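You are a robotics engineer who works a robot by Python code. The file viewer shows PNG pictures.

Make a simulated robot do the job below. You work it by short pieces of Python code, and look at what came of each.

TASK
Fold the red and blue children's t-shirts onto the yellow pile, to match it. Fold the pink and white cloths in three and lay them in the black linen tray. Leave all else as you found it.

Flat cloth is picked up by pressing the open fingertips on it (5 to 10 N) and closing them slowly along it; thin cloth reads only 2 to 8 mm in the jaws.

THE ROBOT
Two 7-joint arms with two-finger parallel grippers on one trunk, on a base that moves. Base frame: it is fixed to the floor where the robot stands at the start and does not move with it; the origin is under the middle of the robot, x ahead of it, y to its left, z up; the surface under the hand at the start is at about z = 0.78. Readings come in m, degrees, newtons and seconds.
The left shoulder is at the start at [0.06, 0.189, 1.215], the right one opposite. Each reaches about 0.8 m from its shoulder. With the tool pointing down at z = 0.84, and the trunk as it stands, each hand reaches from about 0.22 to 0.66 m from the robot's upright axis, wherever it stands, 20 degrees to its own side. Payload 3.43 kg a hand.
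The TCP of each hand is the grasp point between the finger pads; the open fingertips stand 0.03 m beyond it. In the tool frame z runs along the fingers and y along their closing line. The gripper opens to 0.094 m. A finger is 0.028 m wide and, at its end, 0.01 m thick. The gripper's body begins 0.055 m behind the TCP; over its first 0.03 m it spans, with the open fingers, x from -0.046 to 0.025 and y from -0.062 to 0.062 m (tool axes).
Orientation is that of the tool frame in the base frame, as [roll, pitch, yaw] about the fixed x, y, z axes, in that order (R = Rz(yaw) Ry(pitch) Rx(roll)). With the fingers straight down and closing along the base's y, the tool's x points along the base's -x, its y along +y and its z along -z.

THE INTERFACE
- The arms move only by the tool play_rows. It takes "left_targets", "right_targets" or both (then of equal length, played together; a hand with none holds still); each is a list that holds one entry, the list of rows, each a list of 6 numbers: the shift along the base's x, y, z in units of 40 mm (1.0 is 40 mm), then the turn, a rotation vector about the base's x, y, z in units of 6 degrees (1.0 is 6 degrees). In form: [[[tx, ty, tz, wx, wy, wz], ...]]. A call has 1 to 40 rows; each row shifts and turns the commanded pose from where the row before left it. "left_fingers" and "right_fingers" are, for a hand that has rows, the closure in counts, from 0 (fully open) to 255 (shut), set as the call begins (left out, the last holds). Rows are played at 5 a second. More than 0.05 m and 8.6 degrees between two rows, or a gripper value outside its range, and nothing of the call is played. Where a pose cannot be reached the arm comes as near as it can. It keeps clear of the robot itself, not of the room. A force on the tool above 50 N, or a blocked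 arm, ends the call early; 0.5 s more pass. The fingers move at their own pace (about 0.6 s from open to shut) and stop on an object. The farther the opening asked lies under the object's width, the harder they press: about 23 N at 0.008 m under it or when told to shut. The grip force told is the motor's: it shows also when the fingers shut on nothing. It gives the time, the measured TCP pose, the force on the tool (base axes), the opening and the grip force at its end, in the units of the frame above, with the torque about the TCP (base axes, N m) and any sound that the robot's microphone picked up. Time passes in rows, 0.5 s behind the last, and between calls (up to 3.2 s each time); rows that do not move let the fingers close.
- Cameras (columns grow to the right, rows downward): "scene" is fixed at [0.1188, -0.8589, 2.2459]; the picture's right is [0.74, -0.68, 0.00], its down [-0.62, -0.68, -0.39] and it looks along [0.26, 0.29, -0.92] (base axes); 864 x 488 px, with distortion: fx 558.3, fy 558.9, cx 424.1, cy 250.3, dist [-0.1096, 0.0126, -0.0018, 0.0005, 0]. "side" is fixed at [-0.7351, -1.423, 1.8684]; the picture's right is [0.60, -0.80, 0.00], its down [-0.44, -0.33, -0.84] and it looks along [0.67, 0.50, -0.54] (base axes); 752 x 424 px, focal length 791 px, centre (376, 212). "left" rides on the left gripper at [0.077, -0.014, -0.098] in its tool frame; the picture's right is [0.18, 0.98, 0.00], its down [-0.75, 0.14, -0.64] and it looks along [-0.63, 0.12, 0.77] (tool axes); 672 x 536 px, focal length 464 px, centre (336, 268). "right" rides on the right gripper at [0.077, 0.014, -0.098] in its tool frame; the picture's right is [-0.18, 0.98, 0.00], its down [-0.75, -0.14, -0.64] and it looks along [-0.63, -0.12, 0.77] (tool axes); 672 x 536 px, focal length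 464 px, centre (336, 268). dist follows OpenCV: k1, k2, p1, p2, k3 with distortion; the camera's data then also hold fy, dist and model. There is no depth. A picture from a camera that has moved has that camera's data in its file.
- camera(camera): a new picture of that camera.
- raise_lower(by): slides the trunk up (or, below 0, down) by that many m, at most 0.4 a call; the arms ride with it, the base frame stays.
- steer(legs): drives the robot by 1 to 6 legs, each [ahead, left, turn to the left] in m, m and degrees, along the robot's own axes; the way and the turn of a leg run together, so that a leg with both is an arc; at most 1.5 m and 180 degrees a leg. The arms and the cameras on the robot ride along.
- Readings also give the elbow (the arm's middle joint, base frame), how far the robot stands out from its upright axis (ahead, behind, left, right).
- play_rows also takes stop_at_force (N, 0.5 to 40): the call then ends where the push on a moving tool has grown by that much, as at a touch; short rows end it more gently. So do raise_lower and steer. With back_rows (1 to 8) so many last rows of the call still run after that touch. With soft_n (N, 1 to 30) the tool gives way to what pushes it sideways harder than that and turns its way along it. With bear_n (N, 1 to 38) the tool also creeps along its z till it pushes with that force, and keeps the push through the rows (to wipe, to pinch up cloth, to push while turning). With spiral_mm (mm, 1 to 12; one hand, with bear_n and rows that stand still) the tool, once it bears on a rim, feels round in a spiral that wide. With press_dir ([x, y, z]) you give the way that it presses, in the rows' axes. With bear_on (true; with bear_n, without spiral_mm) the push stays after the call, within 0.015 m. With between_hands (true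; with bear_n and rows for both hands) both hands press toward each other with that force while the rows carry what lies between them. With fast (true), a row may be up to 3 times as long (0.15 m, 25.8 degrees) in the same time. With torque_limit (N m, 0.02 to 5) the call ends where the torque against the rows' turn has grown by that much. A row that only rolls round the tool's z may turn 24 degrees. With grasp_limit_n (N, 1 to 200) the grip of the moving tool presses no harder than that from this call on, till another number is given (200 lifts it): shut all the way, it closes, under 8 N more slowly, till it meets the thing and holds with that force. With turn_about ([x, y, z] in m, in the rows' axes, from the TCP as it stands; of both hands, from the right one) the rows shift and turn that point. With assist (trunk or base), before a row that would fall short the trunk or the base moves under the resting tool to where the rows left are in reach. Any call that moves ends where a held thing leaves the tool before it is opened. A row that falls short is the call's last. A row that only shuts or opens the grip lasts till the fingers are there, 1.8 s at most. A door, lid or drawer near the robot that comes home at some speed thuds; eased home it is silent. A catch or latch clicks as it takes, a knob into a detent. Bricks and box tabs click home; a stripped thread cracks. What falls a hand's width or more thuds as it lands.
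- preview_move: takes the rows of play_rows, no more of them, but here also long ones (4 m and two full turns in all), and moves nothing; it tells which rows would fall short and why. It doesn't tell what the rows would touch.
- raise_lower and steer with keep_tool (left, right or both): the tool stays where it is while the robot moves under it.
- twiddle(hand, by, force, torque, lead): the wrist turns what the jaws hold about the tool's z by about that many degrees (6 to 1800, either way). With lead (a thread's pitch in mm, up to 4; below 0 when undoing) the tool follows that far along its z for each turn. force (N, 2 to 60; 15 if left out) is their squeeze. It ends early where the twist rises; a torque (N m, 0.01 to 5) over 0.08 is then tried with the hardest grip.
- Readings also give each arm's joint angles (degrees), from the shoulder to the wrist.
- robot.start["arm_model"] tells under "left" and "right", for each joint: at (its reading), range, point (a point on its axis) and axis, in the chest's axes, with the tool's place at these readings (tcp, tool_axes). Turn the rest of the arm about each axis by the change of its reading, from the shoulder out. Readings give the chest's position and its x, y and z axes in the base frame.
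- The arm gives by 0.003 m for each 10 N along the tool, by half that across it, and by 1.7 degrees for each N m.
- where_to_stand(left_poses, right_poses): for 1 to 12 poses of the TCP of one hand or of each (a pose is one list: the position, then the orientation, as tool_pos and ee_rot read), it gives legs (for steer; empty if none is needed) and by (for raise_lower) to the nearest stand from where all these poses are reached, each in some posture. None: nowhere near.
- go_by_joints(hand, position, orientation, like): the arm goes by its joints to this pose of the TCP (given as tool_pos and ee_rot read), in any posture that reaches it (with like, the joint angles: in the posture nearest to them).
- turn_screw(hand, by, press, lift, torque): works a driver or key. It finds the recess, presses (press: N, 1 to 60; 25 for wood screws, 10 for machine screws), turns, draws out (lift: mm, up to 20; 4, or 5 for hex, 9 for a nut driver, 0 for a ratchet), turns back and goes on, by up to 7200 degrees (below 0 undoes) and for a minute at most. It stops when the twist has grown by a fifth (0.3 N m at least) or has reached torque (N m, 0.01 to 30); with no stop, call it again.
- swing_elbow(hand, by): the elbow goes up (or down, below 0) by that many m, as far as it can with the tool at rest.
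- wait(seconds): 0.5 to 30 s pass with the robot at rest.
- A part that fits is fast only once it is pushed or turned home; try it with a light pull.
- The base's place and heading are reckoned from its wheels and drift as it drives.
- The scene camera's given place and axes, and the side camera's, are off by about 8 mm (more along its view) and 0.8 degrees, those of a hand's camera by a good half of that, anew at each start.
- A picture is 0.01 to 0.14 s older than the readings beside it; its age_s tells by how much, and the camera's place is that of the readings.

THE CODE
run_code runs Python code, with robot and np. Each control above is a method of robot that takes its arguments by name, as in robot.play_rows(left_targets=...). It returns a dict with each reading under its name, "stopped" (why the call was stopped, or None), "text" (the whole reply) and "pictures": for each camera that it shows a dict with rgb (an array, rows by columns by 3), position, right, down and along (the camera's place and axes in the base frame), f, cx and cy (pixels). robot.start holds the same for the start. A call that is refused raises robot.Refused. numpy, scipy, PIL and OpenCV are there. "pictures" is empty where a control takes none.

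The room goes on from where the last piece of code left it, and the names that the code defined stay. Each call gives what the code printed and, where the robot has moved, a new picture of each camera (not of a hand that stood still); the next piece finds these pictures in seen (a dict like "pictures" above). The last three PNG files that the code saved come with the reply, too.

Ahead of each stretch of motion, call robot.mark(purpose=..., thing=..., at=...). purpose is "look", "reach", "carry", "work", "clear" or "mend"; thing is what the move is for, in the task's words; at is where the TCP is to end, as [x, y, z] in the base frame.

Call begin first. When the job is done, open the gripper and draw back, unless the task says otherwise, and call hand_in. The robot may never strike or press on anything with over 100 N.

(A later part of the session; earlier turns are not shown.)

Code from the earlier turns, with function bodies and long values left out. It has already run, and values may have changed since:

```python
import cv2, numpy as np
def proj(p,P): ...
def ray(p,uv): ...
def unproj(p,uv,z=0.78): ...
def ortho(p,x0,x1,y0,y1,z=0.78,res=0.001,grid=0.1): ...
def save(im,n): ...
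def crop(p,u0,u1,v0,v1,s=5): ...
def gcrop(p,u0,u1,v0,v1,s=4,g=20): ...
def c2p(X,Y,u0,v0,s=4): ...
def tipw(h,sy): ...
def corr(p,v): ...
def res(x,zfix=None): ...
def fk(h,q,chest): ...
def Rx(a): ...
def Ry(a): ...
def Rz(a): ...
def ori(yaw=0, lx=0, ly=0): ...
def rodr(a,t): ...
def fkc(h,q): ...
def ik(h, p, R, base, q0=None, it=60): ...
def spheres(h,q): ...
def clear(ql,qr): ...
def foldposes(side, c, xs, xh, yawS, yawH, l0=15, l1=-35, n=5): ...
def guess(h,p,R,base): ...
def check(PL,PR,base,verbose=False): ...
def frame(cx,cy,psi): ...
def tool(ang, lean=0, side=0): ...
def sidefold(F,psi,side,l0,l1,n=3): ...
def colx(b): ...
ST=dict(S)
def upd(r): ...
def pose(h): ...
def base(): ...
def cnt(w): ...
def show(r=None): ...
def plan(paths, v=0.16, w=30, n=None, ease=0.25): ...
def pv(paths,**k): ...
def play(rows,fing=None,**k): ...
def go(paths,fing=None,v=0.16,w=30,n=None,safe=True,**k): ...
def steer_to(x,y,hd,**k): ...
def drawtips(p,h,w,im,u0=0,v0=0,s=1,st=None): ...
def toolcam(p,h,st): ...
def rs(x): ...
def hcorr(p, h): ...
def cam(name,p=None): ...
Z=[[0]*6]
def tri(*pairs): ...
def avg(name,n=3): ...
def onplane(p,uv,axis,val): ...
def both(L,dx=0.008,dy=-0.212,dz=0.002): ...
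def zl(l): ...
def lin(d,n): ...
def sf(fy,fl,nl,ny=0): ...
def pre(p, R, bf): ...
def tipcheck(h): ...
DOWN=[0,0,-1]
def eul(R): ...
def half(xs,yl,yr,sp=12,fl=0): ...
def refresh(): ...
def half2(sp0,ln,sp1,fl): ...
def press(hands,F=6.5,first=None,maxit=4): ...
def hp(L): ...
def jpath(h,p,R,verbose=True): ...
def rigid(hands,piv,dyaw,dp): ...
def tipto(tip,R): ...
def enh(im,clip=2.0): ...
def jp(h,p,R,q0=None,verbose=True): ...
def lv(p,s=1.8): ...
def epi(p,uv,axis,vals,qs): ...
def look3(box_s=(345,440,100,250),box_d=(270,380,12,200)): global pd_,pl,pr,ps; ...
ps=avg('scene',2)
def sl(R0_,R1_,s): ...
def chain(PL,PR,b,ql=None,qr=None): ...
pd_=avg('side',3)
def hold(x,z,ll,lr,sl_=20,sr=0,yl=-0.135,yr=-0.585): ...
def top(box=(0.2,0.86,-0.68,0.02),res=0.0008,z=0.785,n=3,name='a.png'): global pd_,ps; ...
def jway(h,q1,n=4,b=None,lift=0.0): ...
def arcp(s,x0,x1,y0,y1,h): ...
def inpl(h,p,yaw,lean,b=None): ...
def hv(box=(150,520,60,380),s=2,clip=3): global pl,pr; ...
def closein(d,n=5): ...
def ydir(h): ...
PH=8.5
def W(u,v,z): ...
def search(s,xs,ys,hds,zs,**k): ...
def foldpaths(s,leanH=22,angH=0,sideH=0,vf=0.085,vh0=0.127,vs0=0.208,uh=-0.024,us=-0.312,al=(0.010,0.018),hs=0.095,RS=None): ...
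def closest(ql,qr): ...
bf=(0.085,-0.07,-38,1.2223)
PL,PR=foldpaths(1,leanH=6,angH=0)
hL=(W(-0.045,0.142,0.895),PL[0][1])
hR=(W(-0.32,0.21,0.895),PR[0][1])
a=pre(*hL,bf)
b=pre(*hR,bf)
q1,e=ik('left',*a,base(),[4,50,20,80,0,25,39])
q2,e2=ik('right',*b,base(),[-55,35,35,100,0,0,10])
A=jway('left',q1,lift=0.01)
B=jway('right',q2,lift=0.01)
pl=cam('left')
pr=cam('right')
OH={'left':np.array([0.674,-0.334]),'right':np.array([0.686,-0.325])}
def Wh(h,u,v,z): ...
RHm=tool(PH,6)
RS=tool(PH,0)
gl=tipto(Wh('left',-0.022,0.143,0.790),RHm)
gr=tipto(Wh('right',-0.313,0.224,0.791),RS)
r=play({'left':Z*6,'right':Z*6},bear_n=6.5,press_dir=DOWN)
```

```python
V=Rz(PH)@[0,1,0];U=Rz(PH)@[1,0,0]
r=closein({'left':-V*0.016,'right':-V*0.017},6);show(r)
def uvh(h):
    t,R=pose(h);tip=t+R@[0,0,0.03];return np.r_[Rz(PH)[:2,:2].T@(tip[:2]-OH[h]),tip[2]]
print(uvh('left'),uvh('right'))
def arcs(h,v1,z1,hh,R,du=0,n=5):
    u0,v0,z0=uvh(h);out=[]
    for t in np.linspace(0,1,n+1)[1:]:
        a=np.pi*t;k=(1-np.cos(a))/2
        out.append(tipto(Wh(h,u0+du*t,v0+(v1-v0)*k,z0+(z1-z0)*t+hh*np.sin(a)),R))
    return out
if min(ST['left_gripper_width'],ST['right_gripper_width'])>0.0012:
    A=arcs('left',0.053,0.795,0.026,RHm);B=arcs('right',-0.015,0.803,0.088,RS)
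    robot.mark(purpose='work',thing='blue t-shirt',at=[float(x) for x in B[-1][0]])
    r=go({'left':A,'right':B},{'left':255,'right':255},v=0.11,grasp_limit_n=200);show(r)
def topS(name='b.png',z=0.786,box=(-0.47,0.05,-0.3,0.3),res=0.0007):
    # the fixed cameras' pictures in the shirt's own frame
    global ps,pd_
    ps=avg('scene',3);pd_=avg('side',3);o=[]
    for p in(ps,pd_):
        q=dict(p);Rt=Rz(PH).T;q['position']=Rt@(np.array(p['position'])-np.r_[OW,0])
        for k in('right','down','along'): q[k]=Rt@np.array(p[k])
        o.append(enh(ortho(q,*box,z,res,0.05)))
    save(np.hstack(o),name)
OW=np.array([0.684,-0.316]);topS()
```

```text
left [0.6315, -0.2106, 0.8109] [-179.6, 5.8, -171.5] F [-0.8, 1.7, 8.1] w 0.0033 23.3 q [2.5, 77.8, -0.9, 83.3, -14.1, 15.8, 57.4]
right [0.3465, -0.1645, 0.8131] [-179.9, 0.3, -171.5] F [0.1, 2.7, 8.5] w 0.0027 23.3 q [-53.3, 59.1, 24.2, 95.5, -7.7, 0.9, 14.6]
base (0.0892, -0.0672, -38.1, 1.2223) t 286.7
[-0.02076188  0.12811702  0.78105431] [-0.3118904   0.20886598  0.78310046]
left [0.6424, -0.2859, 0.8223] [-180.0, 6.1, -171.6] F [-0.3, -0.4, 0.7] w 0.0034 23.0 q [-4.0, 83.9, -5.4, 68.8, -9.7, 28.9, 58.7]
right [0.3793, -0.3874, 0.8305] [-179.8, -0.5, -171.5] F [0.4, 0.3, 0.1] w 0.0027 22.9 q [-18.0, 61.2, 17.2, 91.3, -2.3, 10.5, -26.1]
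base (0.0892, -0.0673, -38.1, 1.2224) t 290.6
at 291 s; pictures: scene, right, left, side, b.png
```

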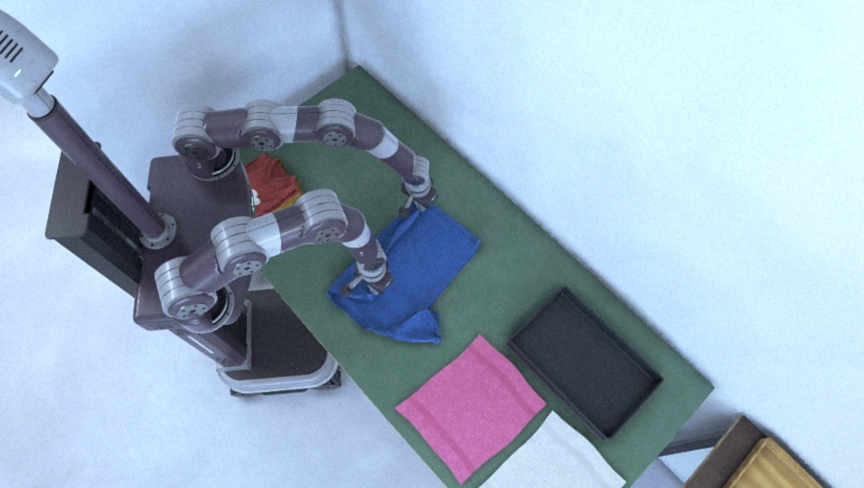

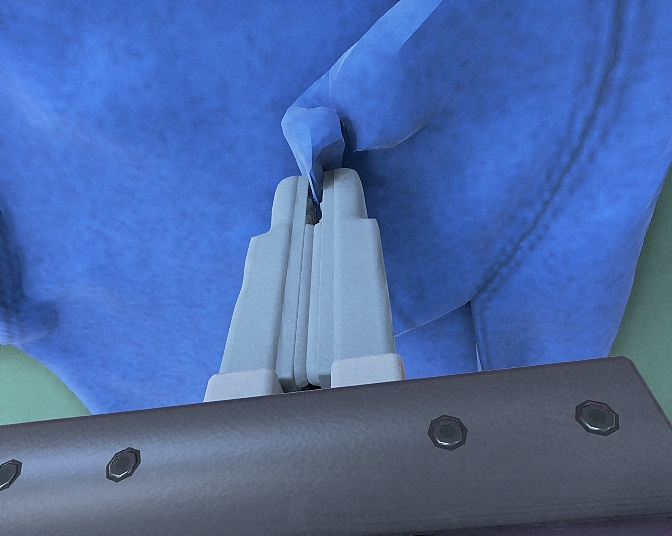

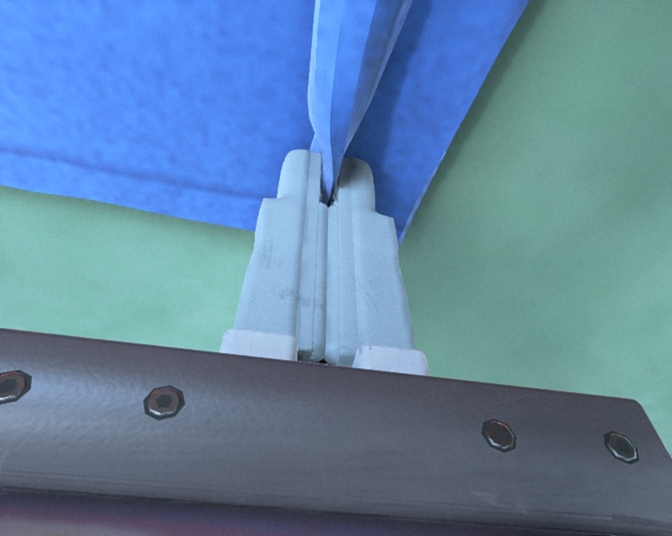

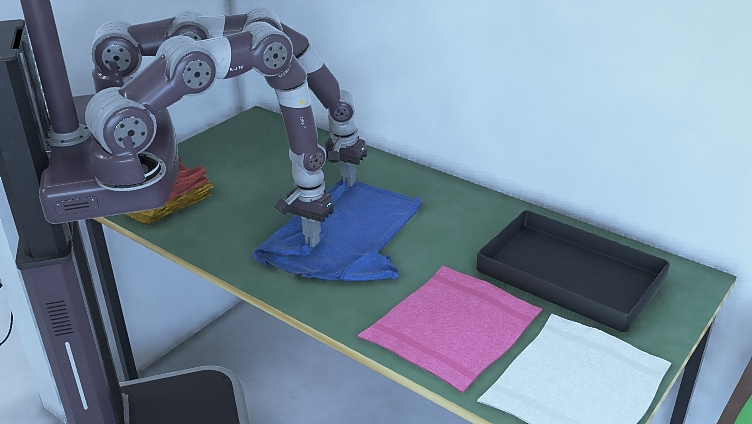

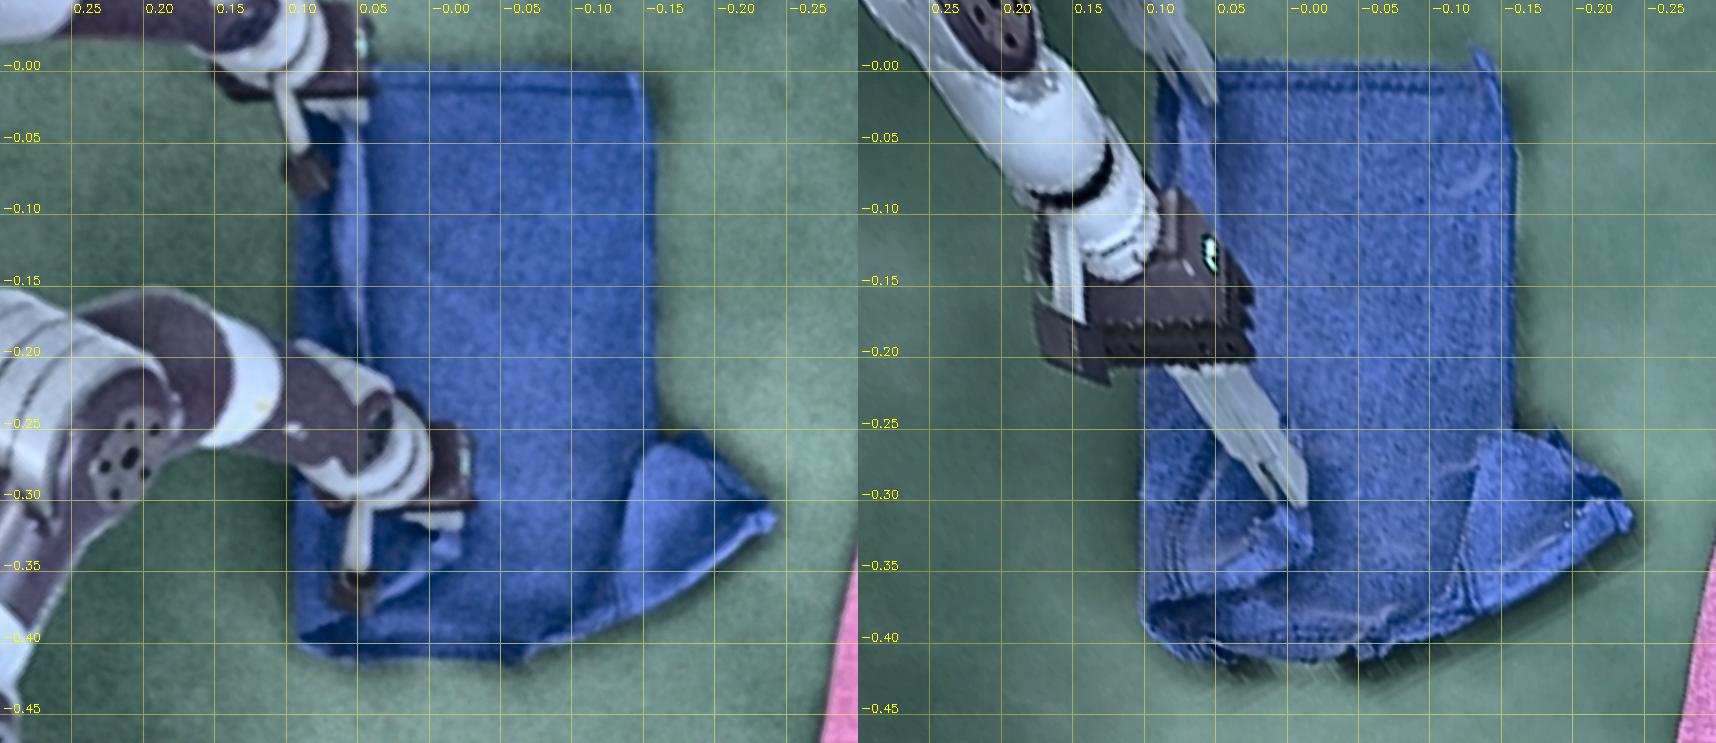

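```python
def rel(h,*ds,R=None):
    t,R0_=pose(h);return [(t+np.array(d),R0_ if R is None else R) for d in ds]
Zv=np.array([0,0,1.0])
r=go({'left':rel('left',-V*0.005-Zv*0.001),'right':rel('right',-V*0.006-Zv*0.005)},n=2)
robot.mark(purpose='clear',thing='blue t-shirt',at=[0.39,-0.44,0.9])
r=go({'left':rel('left',-V*0.012+Zv*0.001,-V*0.042+Zv*0.004),'right':rel('right',-V*0.012+Zv*0.001,-V*0.046+Zv*0.004)},{'left':cnt(0.03),'right':cnt(0.03)},v=0.045)
r=go({'left':rel('left',-V*0.008+Zv*0.03,-V*0.01+Zv*0.085-U*0.03),'right':rel('right',-V*0.008+Zv*0.03,-V*0.015+Zv*0.085)},v=0.14);show(r);topS()
```

```text
left [0.621, -0.3471, 0.91] [179.7, 6.3, -171.6] F [-0.3, -0.4, 0.5] w 0.0304 0.1 q [-10.6, 75.7, -7.9, 69.1, -8.5, 40.0, 63.3]
right [0.3891, -0.4534, 0.9153] [179.9, -0.3, -171.5] F [0.5, 0.1, 0.0] w 0.0297 0.1 q [-9.9, 51.7, 12.9, 92.7, -0.4, 22.8, -36.1]
base (0.0892, -0.0673, -38.1, 1.2224) t 295.8
at 296 s; pictures: scene, right, left, side, b.png
```

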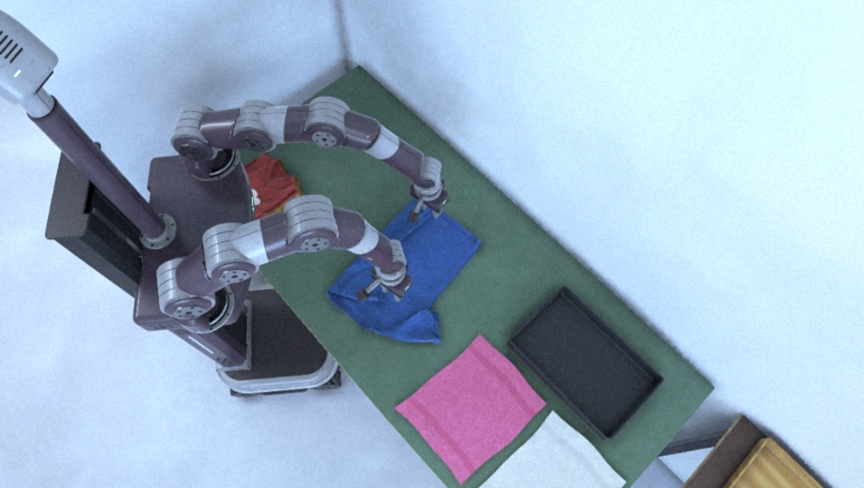

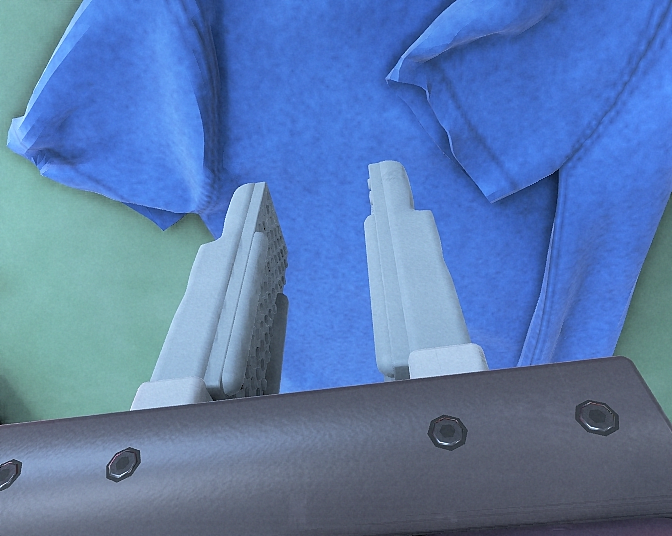

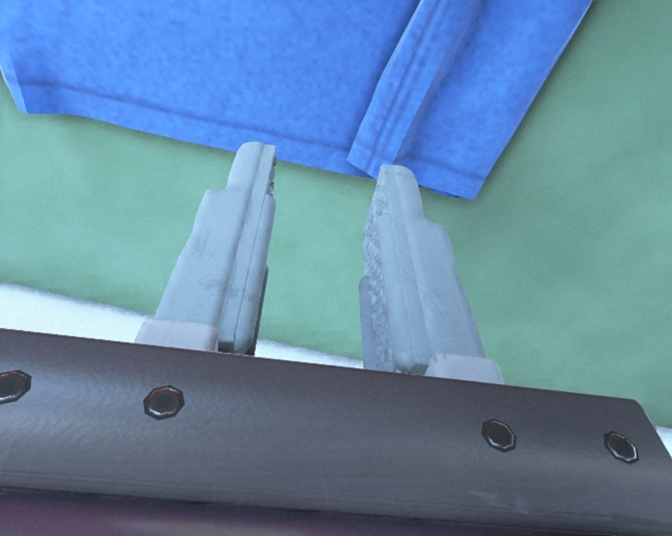

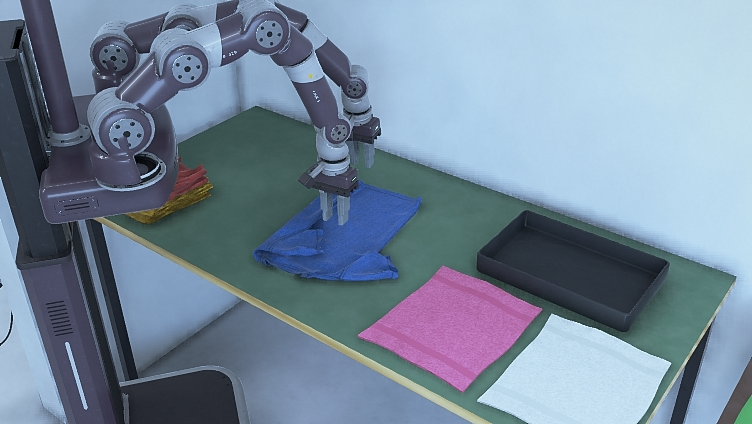

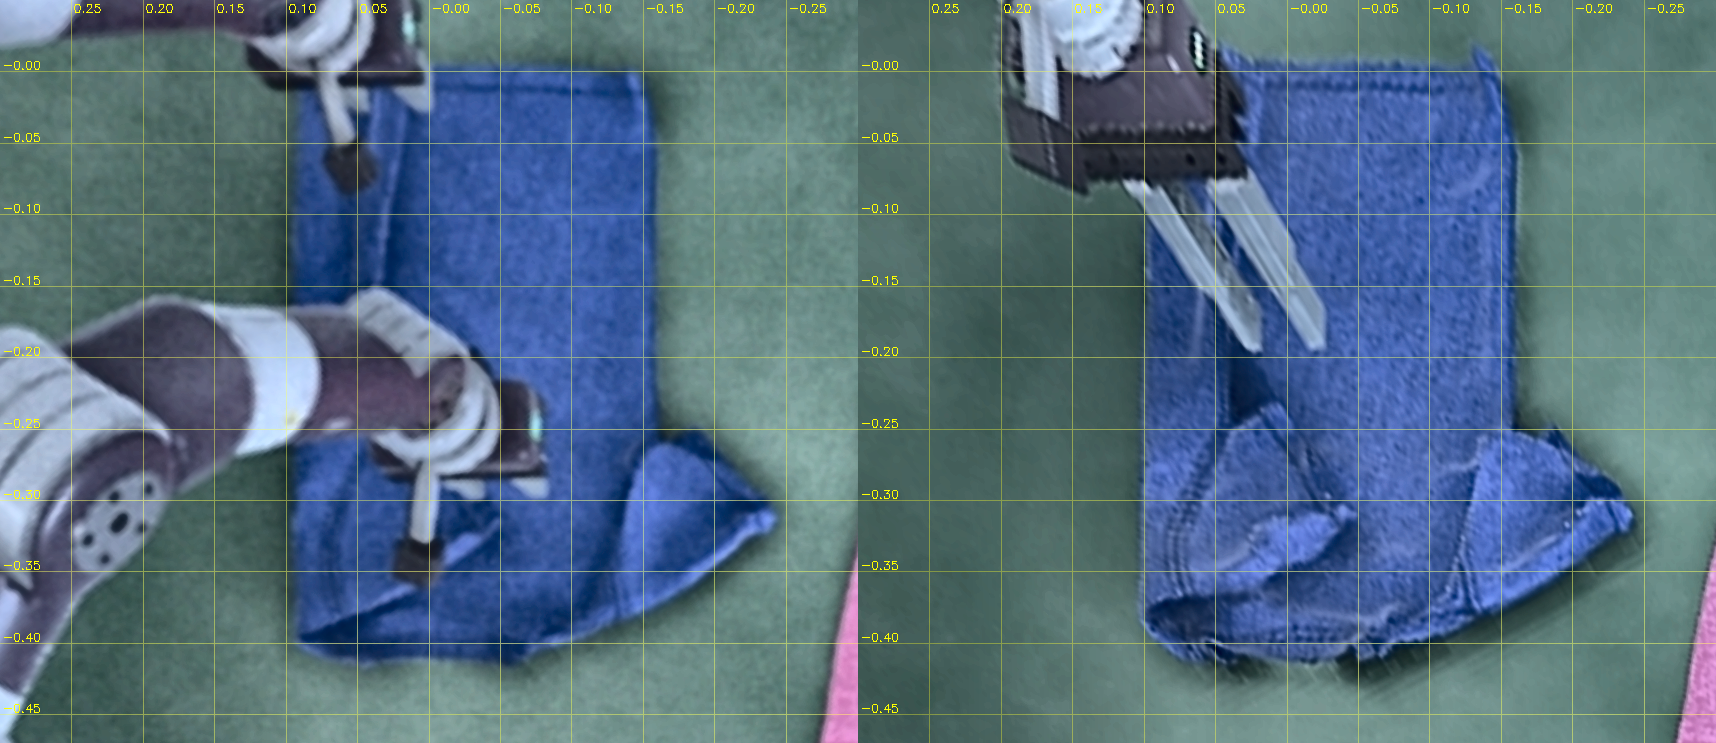

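```python
def searchP(PL,PR,xs,ys,hds,zs):
    out=[]
    for x in xs:
        for y in ys:
            for hd in hds:
                for z in zs:
                    b=(x,y,hd,z)
                    if colx(b)>0.14: continue
                    e,d,db=check(PL,PR,b)
                    if e<0.002: out.append((min(d,db+0.02),b,d,db))
    out.sort(reverse=True);return out[:8]
S,H=foldpaths(-1,leanH=6,angH=0,vs0=0.225,vh0=0.145)
H=H[::2]+H[-1:]+[(H[-1][0]+V*0.045,H[-1][1])];S=S[::2]+S[-1:]+[(S[-1][0]+V*0.045,S[-1][1])]
for o in searchP(H,S,(0.10,0.13,0.15),(-0.22,-0.26,-0.30),(-26,-32,-38),(1.2223,)): print(o)
pr=cam('right');pl=cam('left')
q=dict(pr);q['rgb']=enh(pr['rgb'],3);save(gcrop(q,0,260,0,280,3),'a.png')
```

```text
(0.038, (0.15, -0.22, -32, 1.2223), 0.038, 0.031)
(0.036, (0.1, -0.22, -38, 1.2223), 0.036, 0.059)
(0.034, (0.13, -0.22, -32, 1.2223), 0.034, 0.047)
(0.032, (0.13, -0.22, -38, 1.2223), 0.032, 0.04)
(0.025, (0.15, -0.26, -26, 1.2223), 0.025, 0.017)
(0.023, (0.15, -0.22, -26, 1.2223), 0.023, 0.035)
(0.021, (0.15, -0.26, -32, 1.2223), 0.021, 0.01)
(0.021, (0.1, -0.26, -32, 1.2223), 0.021, 0.047)
at 296 s; pictures: a.png
```

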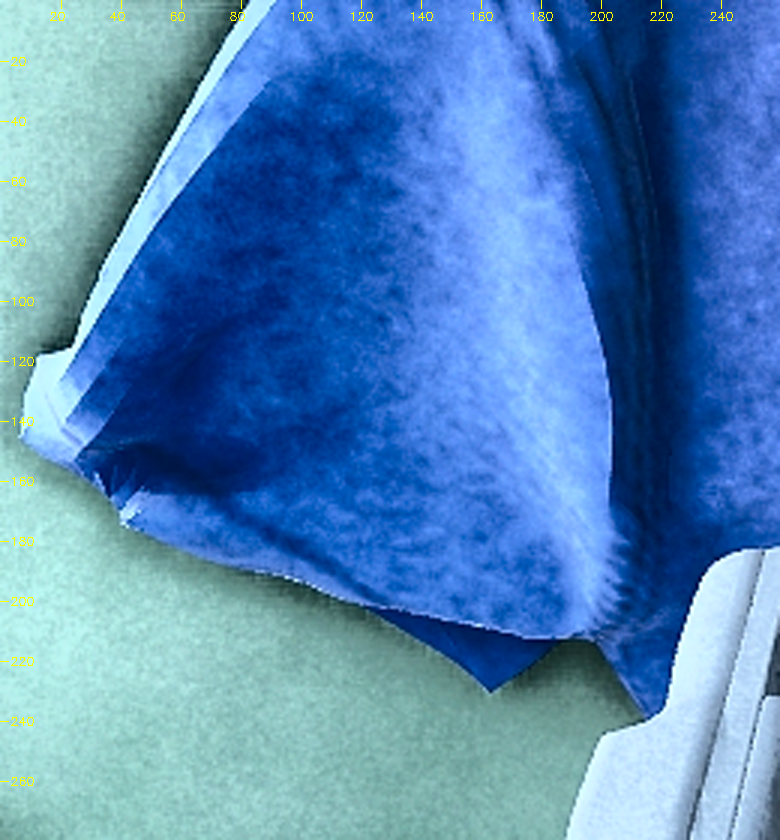

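```python
robot.mark(purpose='reach',thing='blue t-shirt',at=[0.42,-0.59,0.915])
r=steer_to(0.125,-0.215,-36);show(r)
pl=cam('left');pr=cam('right')
save(np.hstack([enh(ortho(pl,0.58,0.78,-0.56,-0.36,0.786,0.0004,0.02),2),enh(ortho(pr,0.32,0.52,-0.68,-0.48,0.788,0.0004,0.02),2)]),'a.png')
```

```text
left [0.6644, -0.4773, 0.9106] [179.7, 6.3, -169.7] F [-0.5, -0.2, 0.6] w 0.0304 0.0 q [-10.7, 75.6, -7.9, 69.2, -8.5, 40.0, 63.3]
right [0.4365, -0.5913, 0.915] [179.9, -0.3, -169.5] F [0.4, 0.1, 0.0] w 0.0297 0.0 q [-9.9, 51.7, 12.9, 92.7, -0.4, 22.9, -36.2]
base (0.1239, -0.2149, -36.0, 1.2223) t 297.7
Traceback (most recent call last):
  File "code142", line 4, in <module>
    save(np.hstack([enh(ortho(pl,0.58,0.78,-0.56,-0.36,0.786,0.0004,0.02),2),enh(ortho(pr,0.32,0.52,-0.68,-0.48,0.788,0.0004,0.02),2)]),'a.png')
         ~~~~~~~~~^^^^^^^^^^^^^^^^^^^^^^^^^^^^^^^^^^^^^^^^^^^^^^^^^^^^^^^^^^^^^^^^^^^^^^^^^^^^^^^^^^^^^^^^^^^^^^^^^^^^^^^^^^^^^^^^^^^^^
ValueError: all the input array dimensions except for the concatenation axis must match exactly, but along dimension 0, the array at index 0 has size 501 and the array at index 1 has size 500
at 298 s; pictures: scene, right, left, side
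```

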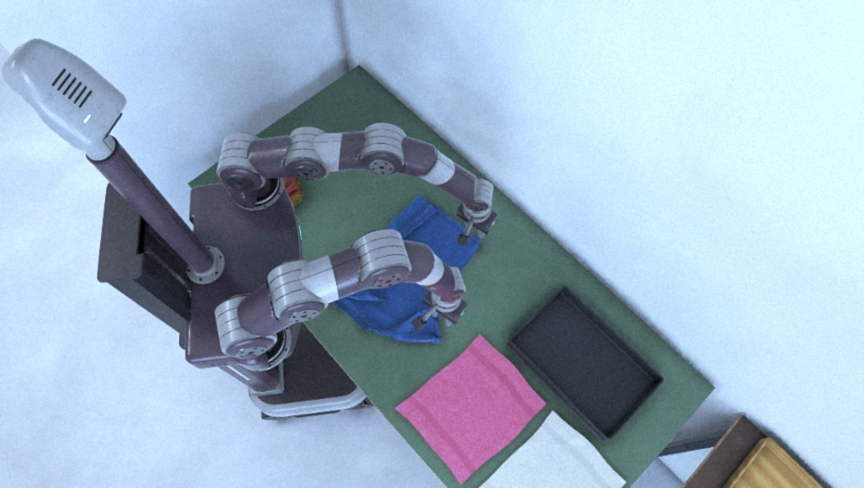

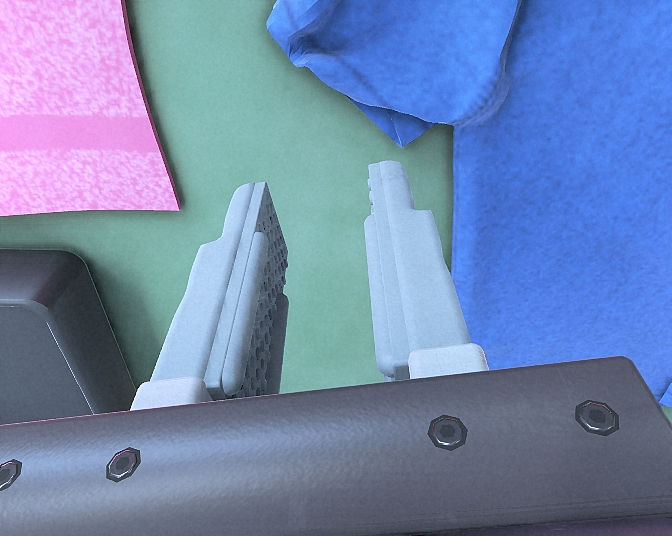

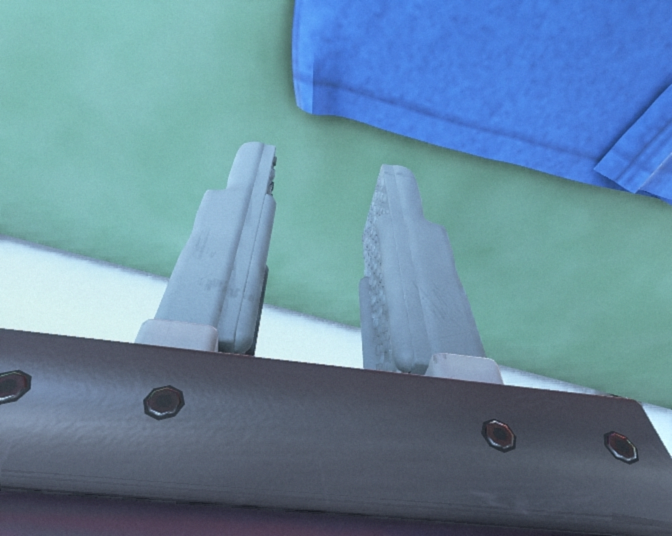

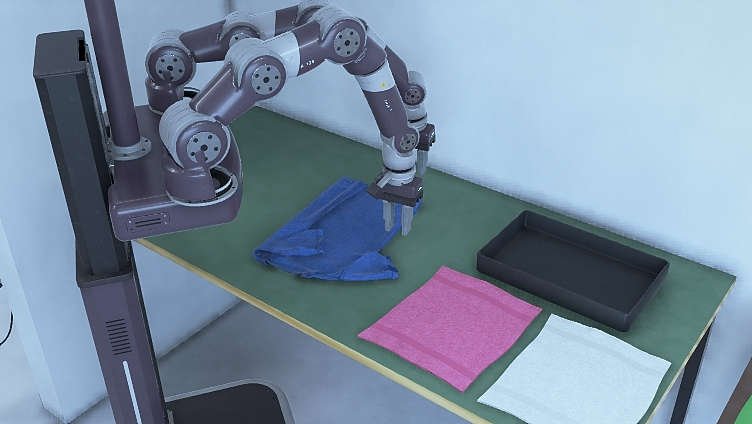

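```python
def hs_(ims):
    h=min(i.shape[0] for i in ims);return np.hstack([i[:h] for i in ims])
def inS(p,Oo):
    q=dict(p);Rt=Rz(PH).T;q['position']=Rt@(np.array(p['position'])-np.r_[Oo,0])
    for k in('right','down','along'): q[k]=Rt@np.array(p[k])
    return q
save(hs_([enh(ortho(inS(pl,OH['left']),-0.12,0.08,-0.2,0.1,0.786,0.0004,0.02),2),enh(ortho(inS(pr,OH['right']),-0.36,-0.16,-0.3,-0.1,0.788,0.0004,0.02),2)]),'a.png')
```

```text
at 298 s; pictures: a.png
```

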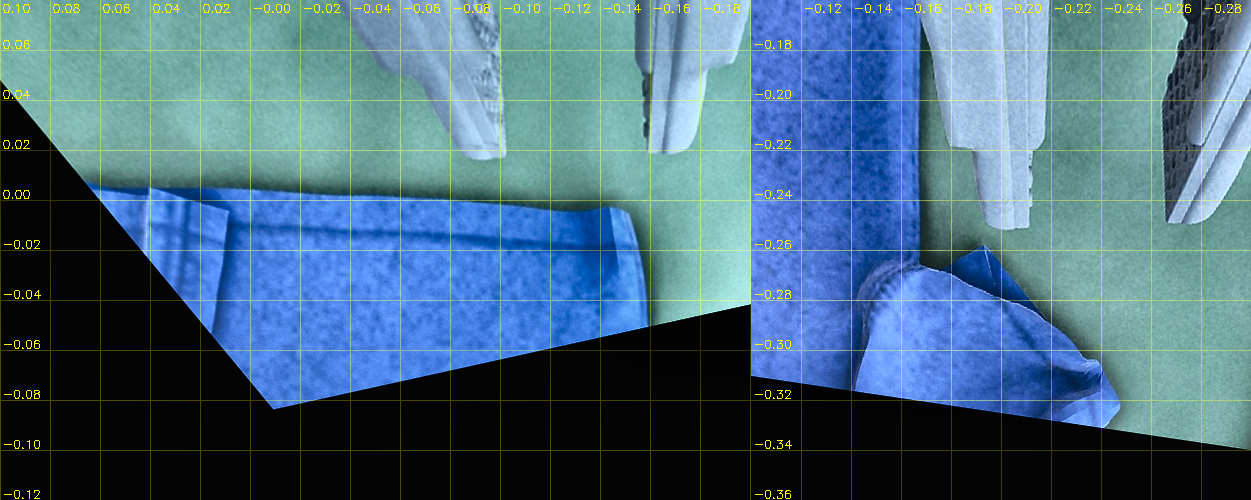

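```python
OH['right']=OH['right']-0.008*V[:2]
gl=tipto(Wh('left',-0.026,-0.144,0.789),RHm);gr=tipto(Wh('right',-0.314,-0.225,0.792),RS)
robot.mark(purpose='reach',thing='blue t-shirt',at=[float(x) for x in gr[0]])
r=go({'left':[(gl[0]+[-0.003,0,0.035],RHm),gl],'right':[(gr[0]+[0,0,0.035],RS),gr]},{'left':cnt(0.038),'right':cnt(0.04)},v=0.1)
r=play({'left':Z*6,'right':Z*6},bear_n=6.5,press_dir=DOWN);show(r);hv()
```

```text
left [0.6672, -0.4803, 0.8103] [179.8, 6.0, -171.6] F [-0.6, 0.1, 6.5] w 0.0385 0.2 q [-10.5, 93.6, -7.6, 51.0, -7.9, 39.9, 60.8]
right [0.4103, -0.6018, 0.8135] [179.9, -0.2, -171.3] F [-0.3, -0.2, 6.7] w 0.0398 0.0 q [-6.8, 65.6, 16.8, 84.4, -0.3, 13.3, -37.6]
base (0.1239, -0.2148, -36.0, 1.2225) t 301.7
at 302 s; pictures: scene, right, left, side, a.png
```

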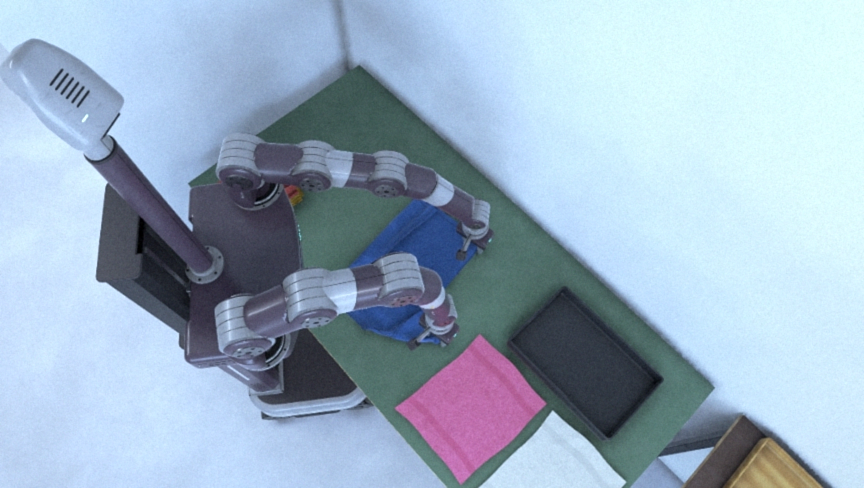

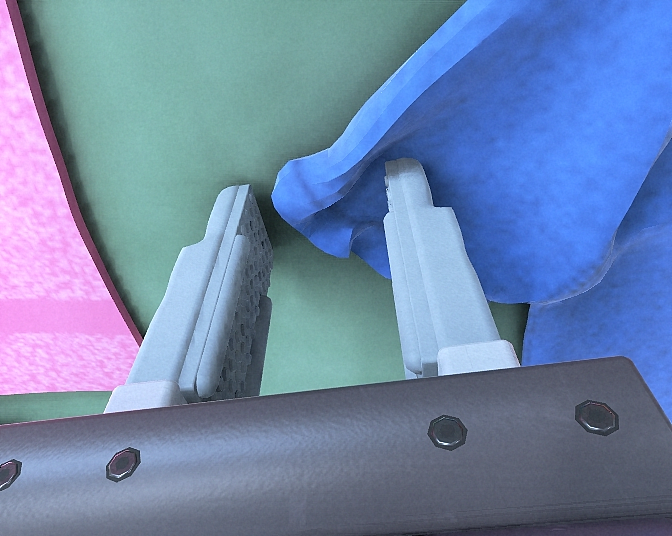

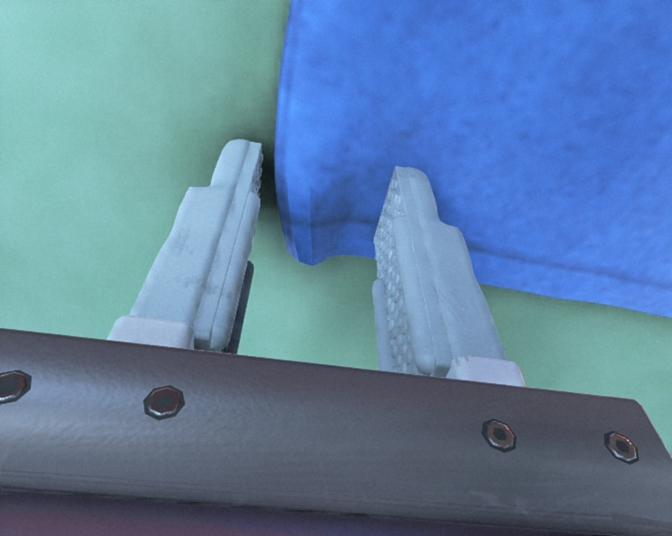

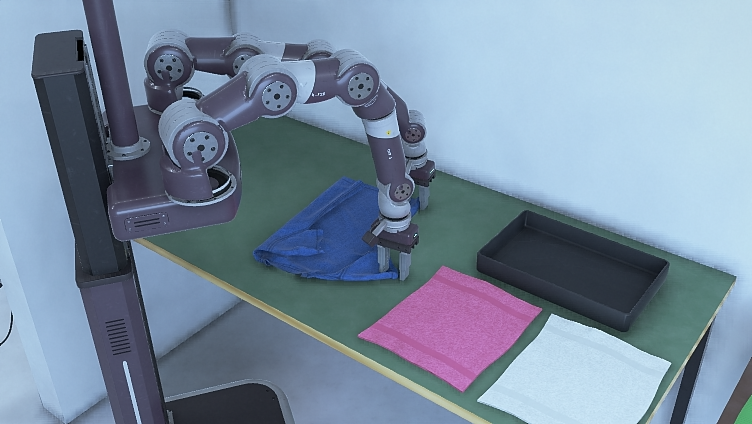

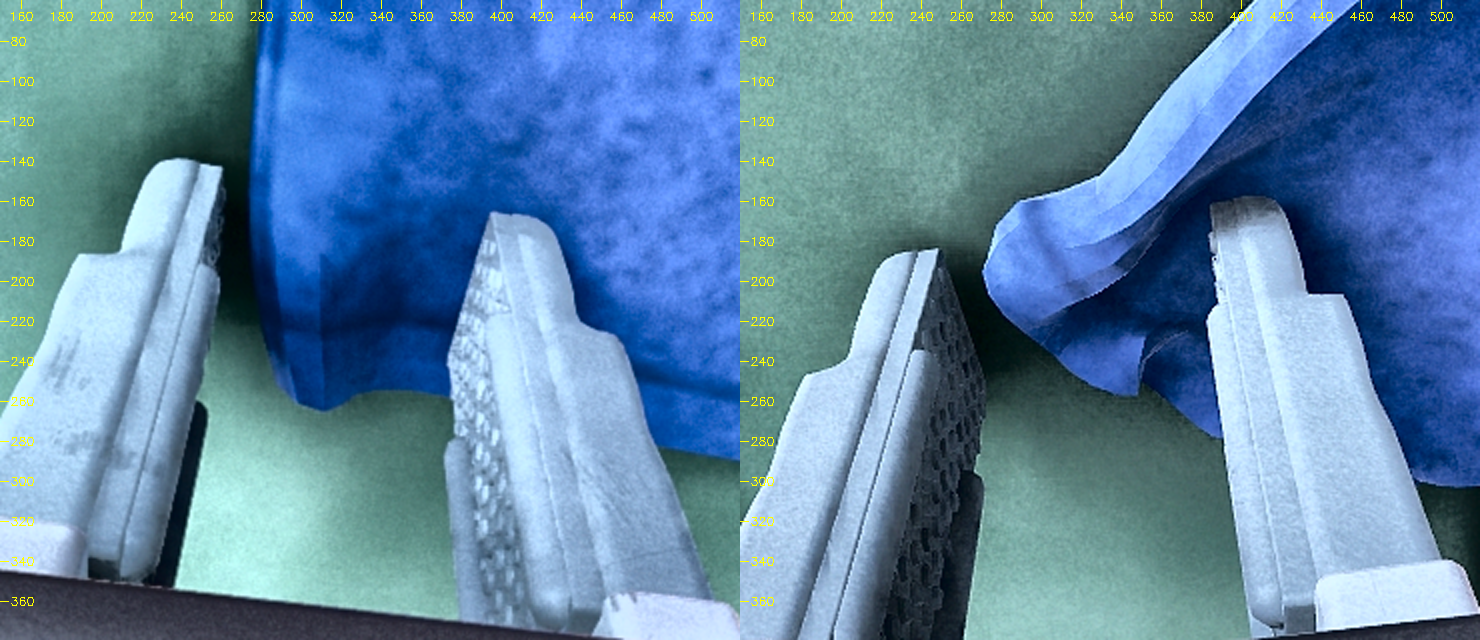

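```python
r=closein({'left':V*0.016,'right':V*0.017},6);show(r)
print(uvh('left'),uvh('right'))
if min(ST['left_gripper_width'],ST['right_gripper_width'])>0.0012:
    A=arcs('left',-0.043,0.794,0.029,RHm,du=0.002);B=arcs('right',0.026,0.812,0.092,RS)
    robot.mark(purpose='work',thing='blue t-shirt',at=[float(x) for x in B[-1][0]])
    r=go({'left':A,'right':B},{'left':255,'right':255},v=0.11,grasp_limit_n=200);show(r)
topS()
```

```text
left [0.6644, -0.4653, 0.8104] [179.9, 6.0, -171.6] F [-0.3, -2.4, 6.1] w 0.0032 22.8 q [-9.5, 89.5, -5.4, 57.5, -8.6, 35.2, 60.8]
right [0.4081, -0.5865, 0.8137] [-179.9, 0.2, -171.5] F [0.9, -1.1, 5.2] w 0.0032 23.2 q [-8.6, 64.2, 18.1, 86.7, 0.1, 10.7, -35.9]
base (0.1239, -0.2149, -36.0, 1.2223) t 303.0
[-0.02576599 -0.12839193  0.78056439] [-0.31339495 -0.20960377  0.78370023]
left [0.6545, -0.3792, 0.8206] [-179.9, 6.1, -171.5] F [-0.8, -0.6, 0.9] w 0.0032 22.9 q [-2.9, 74.6, 3.5, 79.8, -14.4, 18.3, 60.9]
right [0.3727, -0.3507, 0.8398] [180.0, -0.1, -171.5] F [0.2, 0.2, 0.0] w 0.0032 23.0 q [-46.0, 51.6, 27.7, 101.7, 2.0, -1.0, -0.5]
base (0.1239, -0.2148, -36.0, 1.2223) t 307.6
at 308 s; pictures: scene, right, left, side, b.png
```

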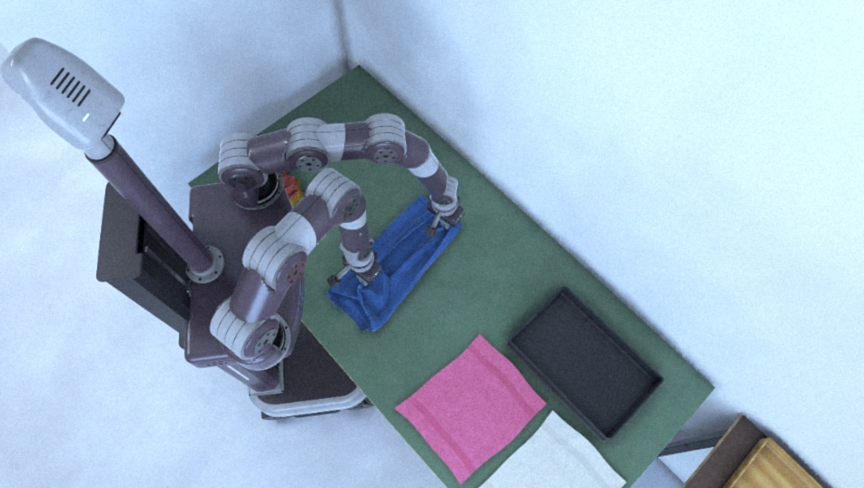

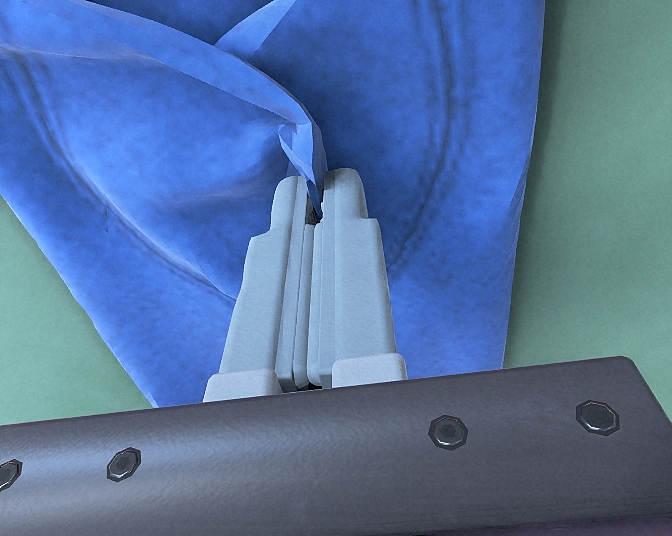

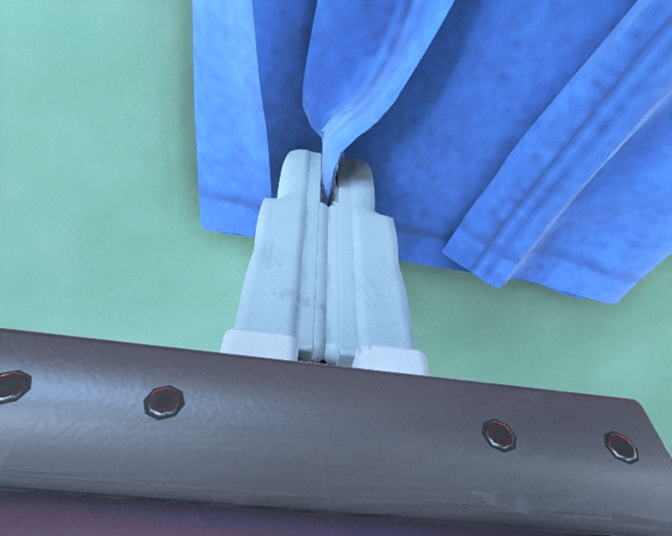

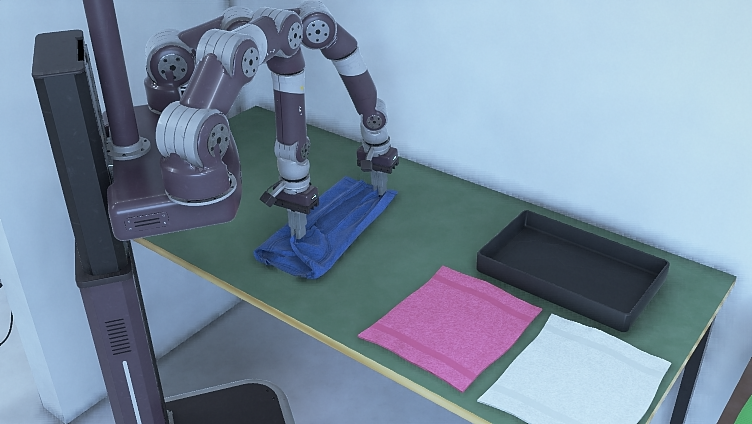

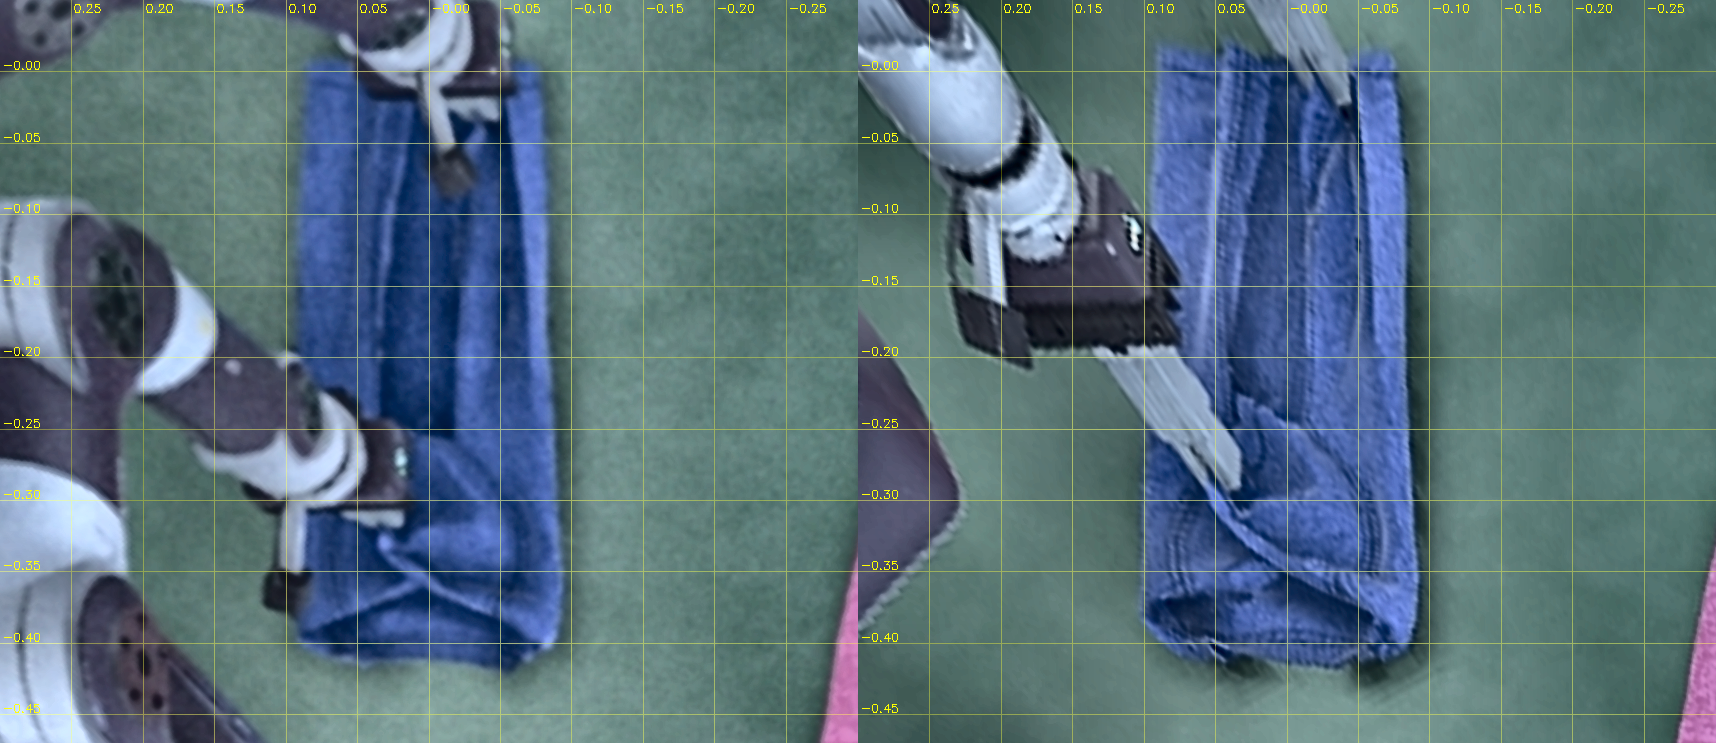

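```python
r=go({'right':rel('right',V*0.012-Zv*0.006)},n=3)
robot.mark(purpose='clear',thing='blue t-shirt',at=[0.37,-0.31,0.92])
r=go({'left':rel('left',V*0.012+Zv*0.001,V*0.04+Zv*0.005),'right':rel('right',V*0.012+Zv*0.001,V*0.038+Zv*0.005)},{'left':cnt(0.03),'right':cnt(0.03)},v=0.045)
r=go({'left':rel('left',V*0.004+Zv*0.03,V*0.02+Zv*0.10-U*0.02),'right':rel('right',Zv*0.03,-V*0.05+Zv*0.09)},v=0.14);show(r);topS()
```

```text
left [0.6253, -0.3224, 0.925] [-179.8, 6.1, -171.5] F [-0.3, -0.5, 0.2] w 0.0301 0.2 q [0.9, 50.9, 6.9, 104.3, -17.5, 13.9, 60.4]
right [0.3725, -0.3514, 0.9288] [179.9, -0.1, -171.5] F [0.3, 0.5, 0.0] w 0.0301 0.0 q [-45.7, 31.7, 31.9, 107.6, 0.6, 8.9, 0.7]
base (0.1239, -0.2148, -36.0, 1.2214) t 312.7
at 313 s; pictures: scene, right, left, side, b.png
```

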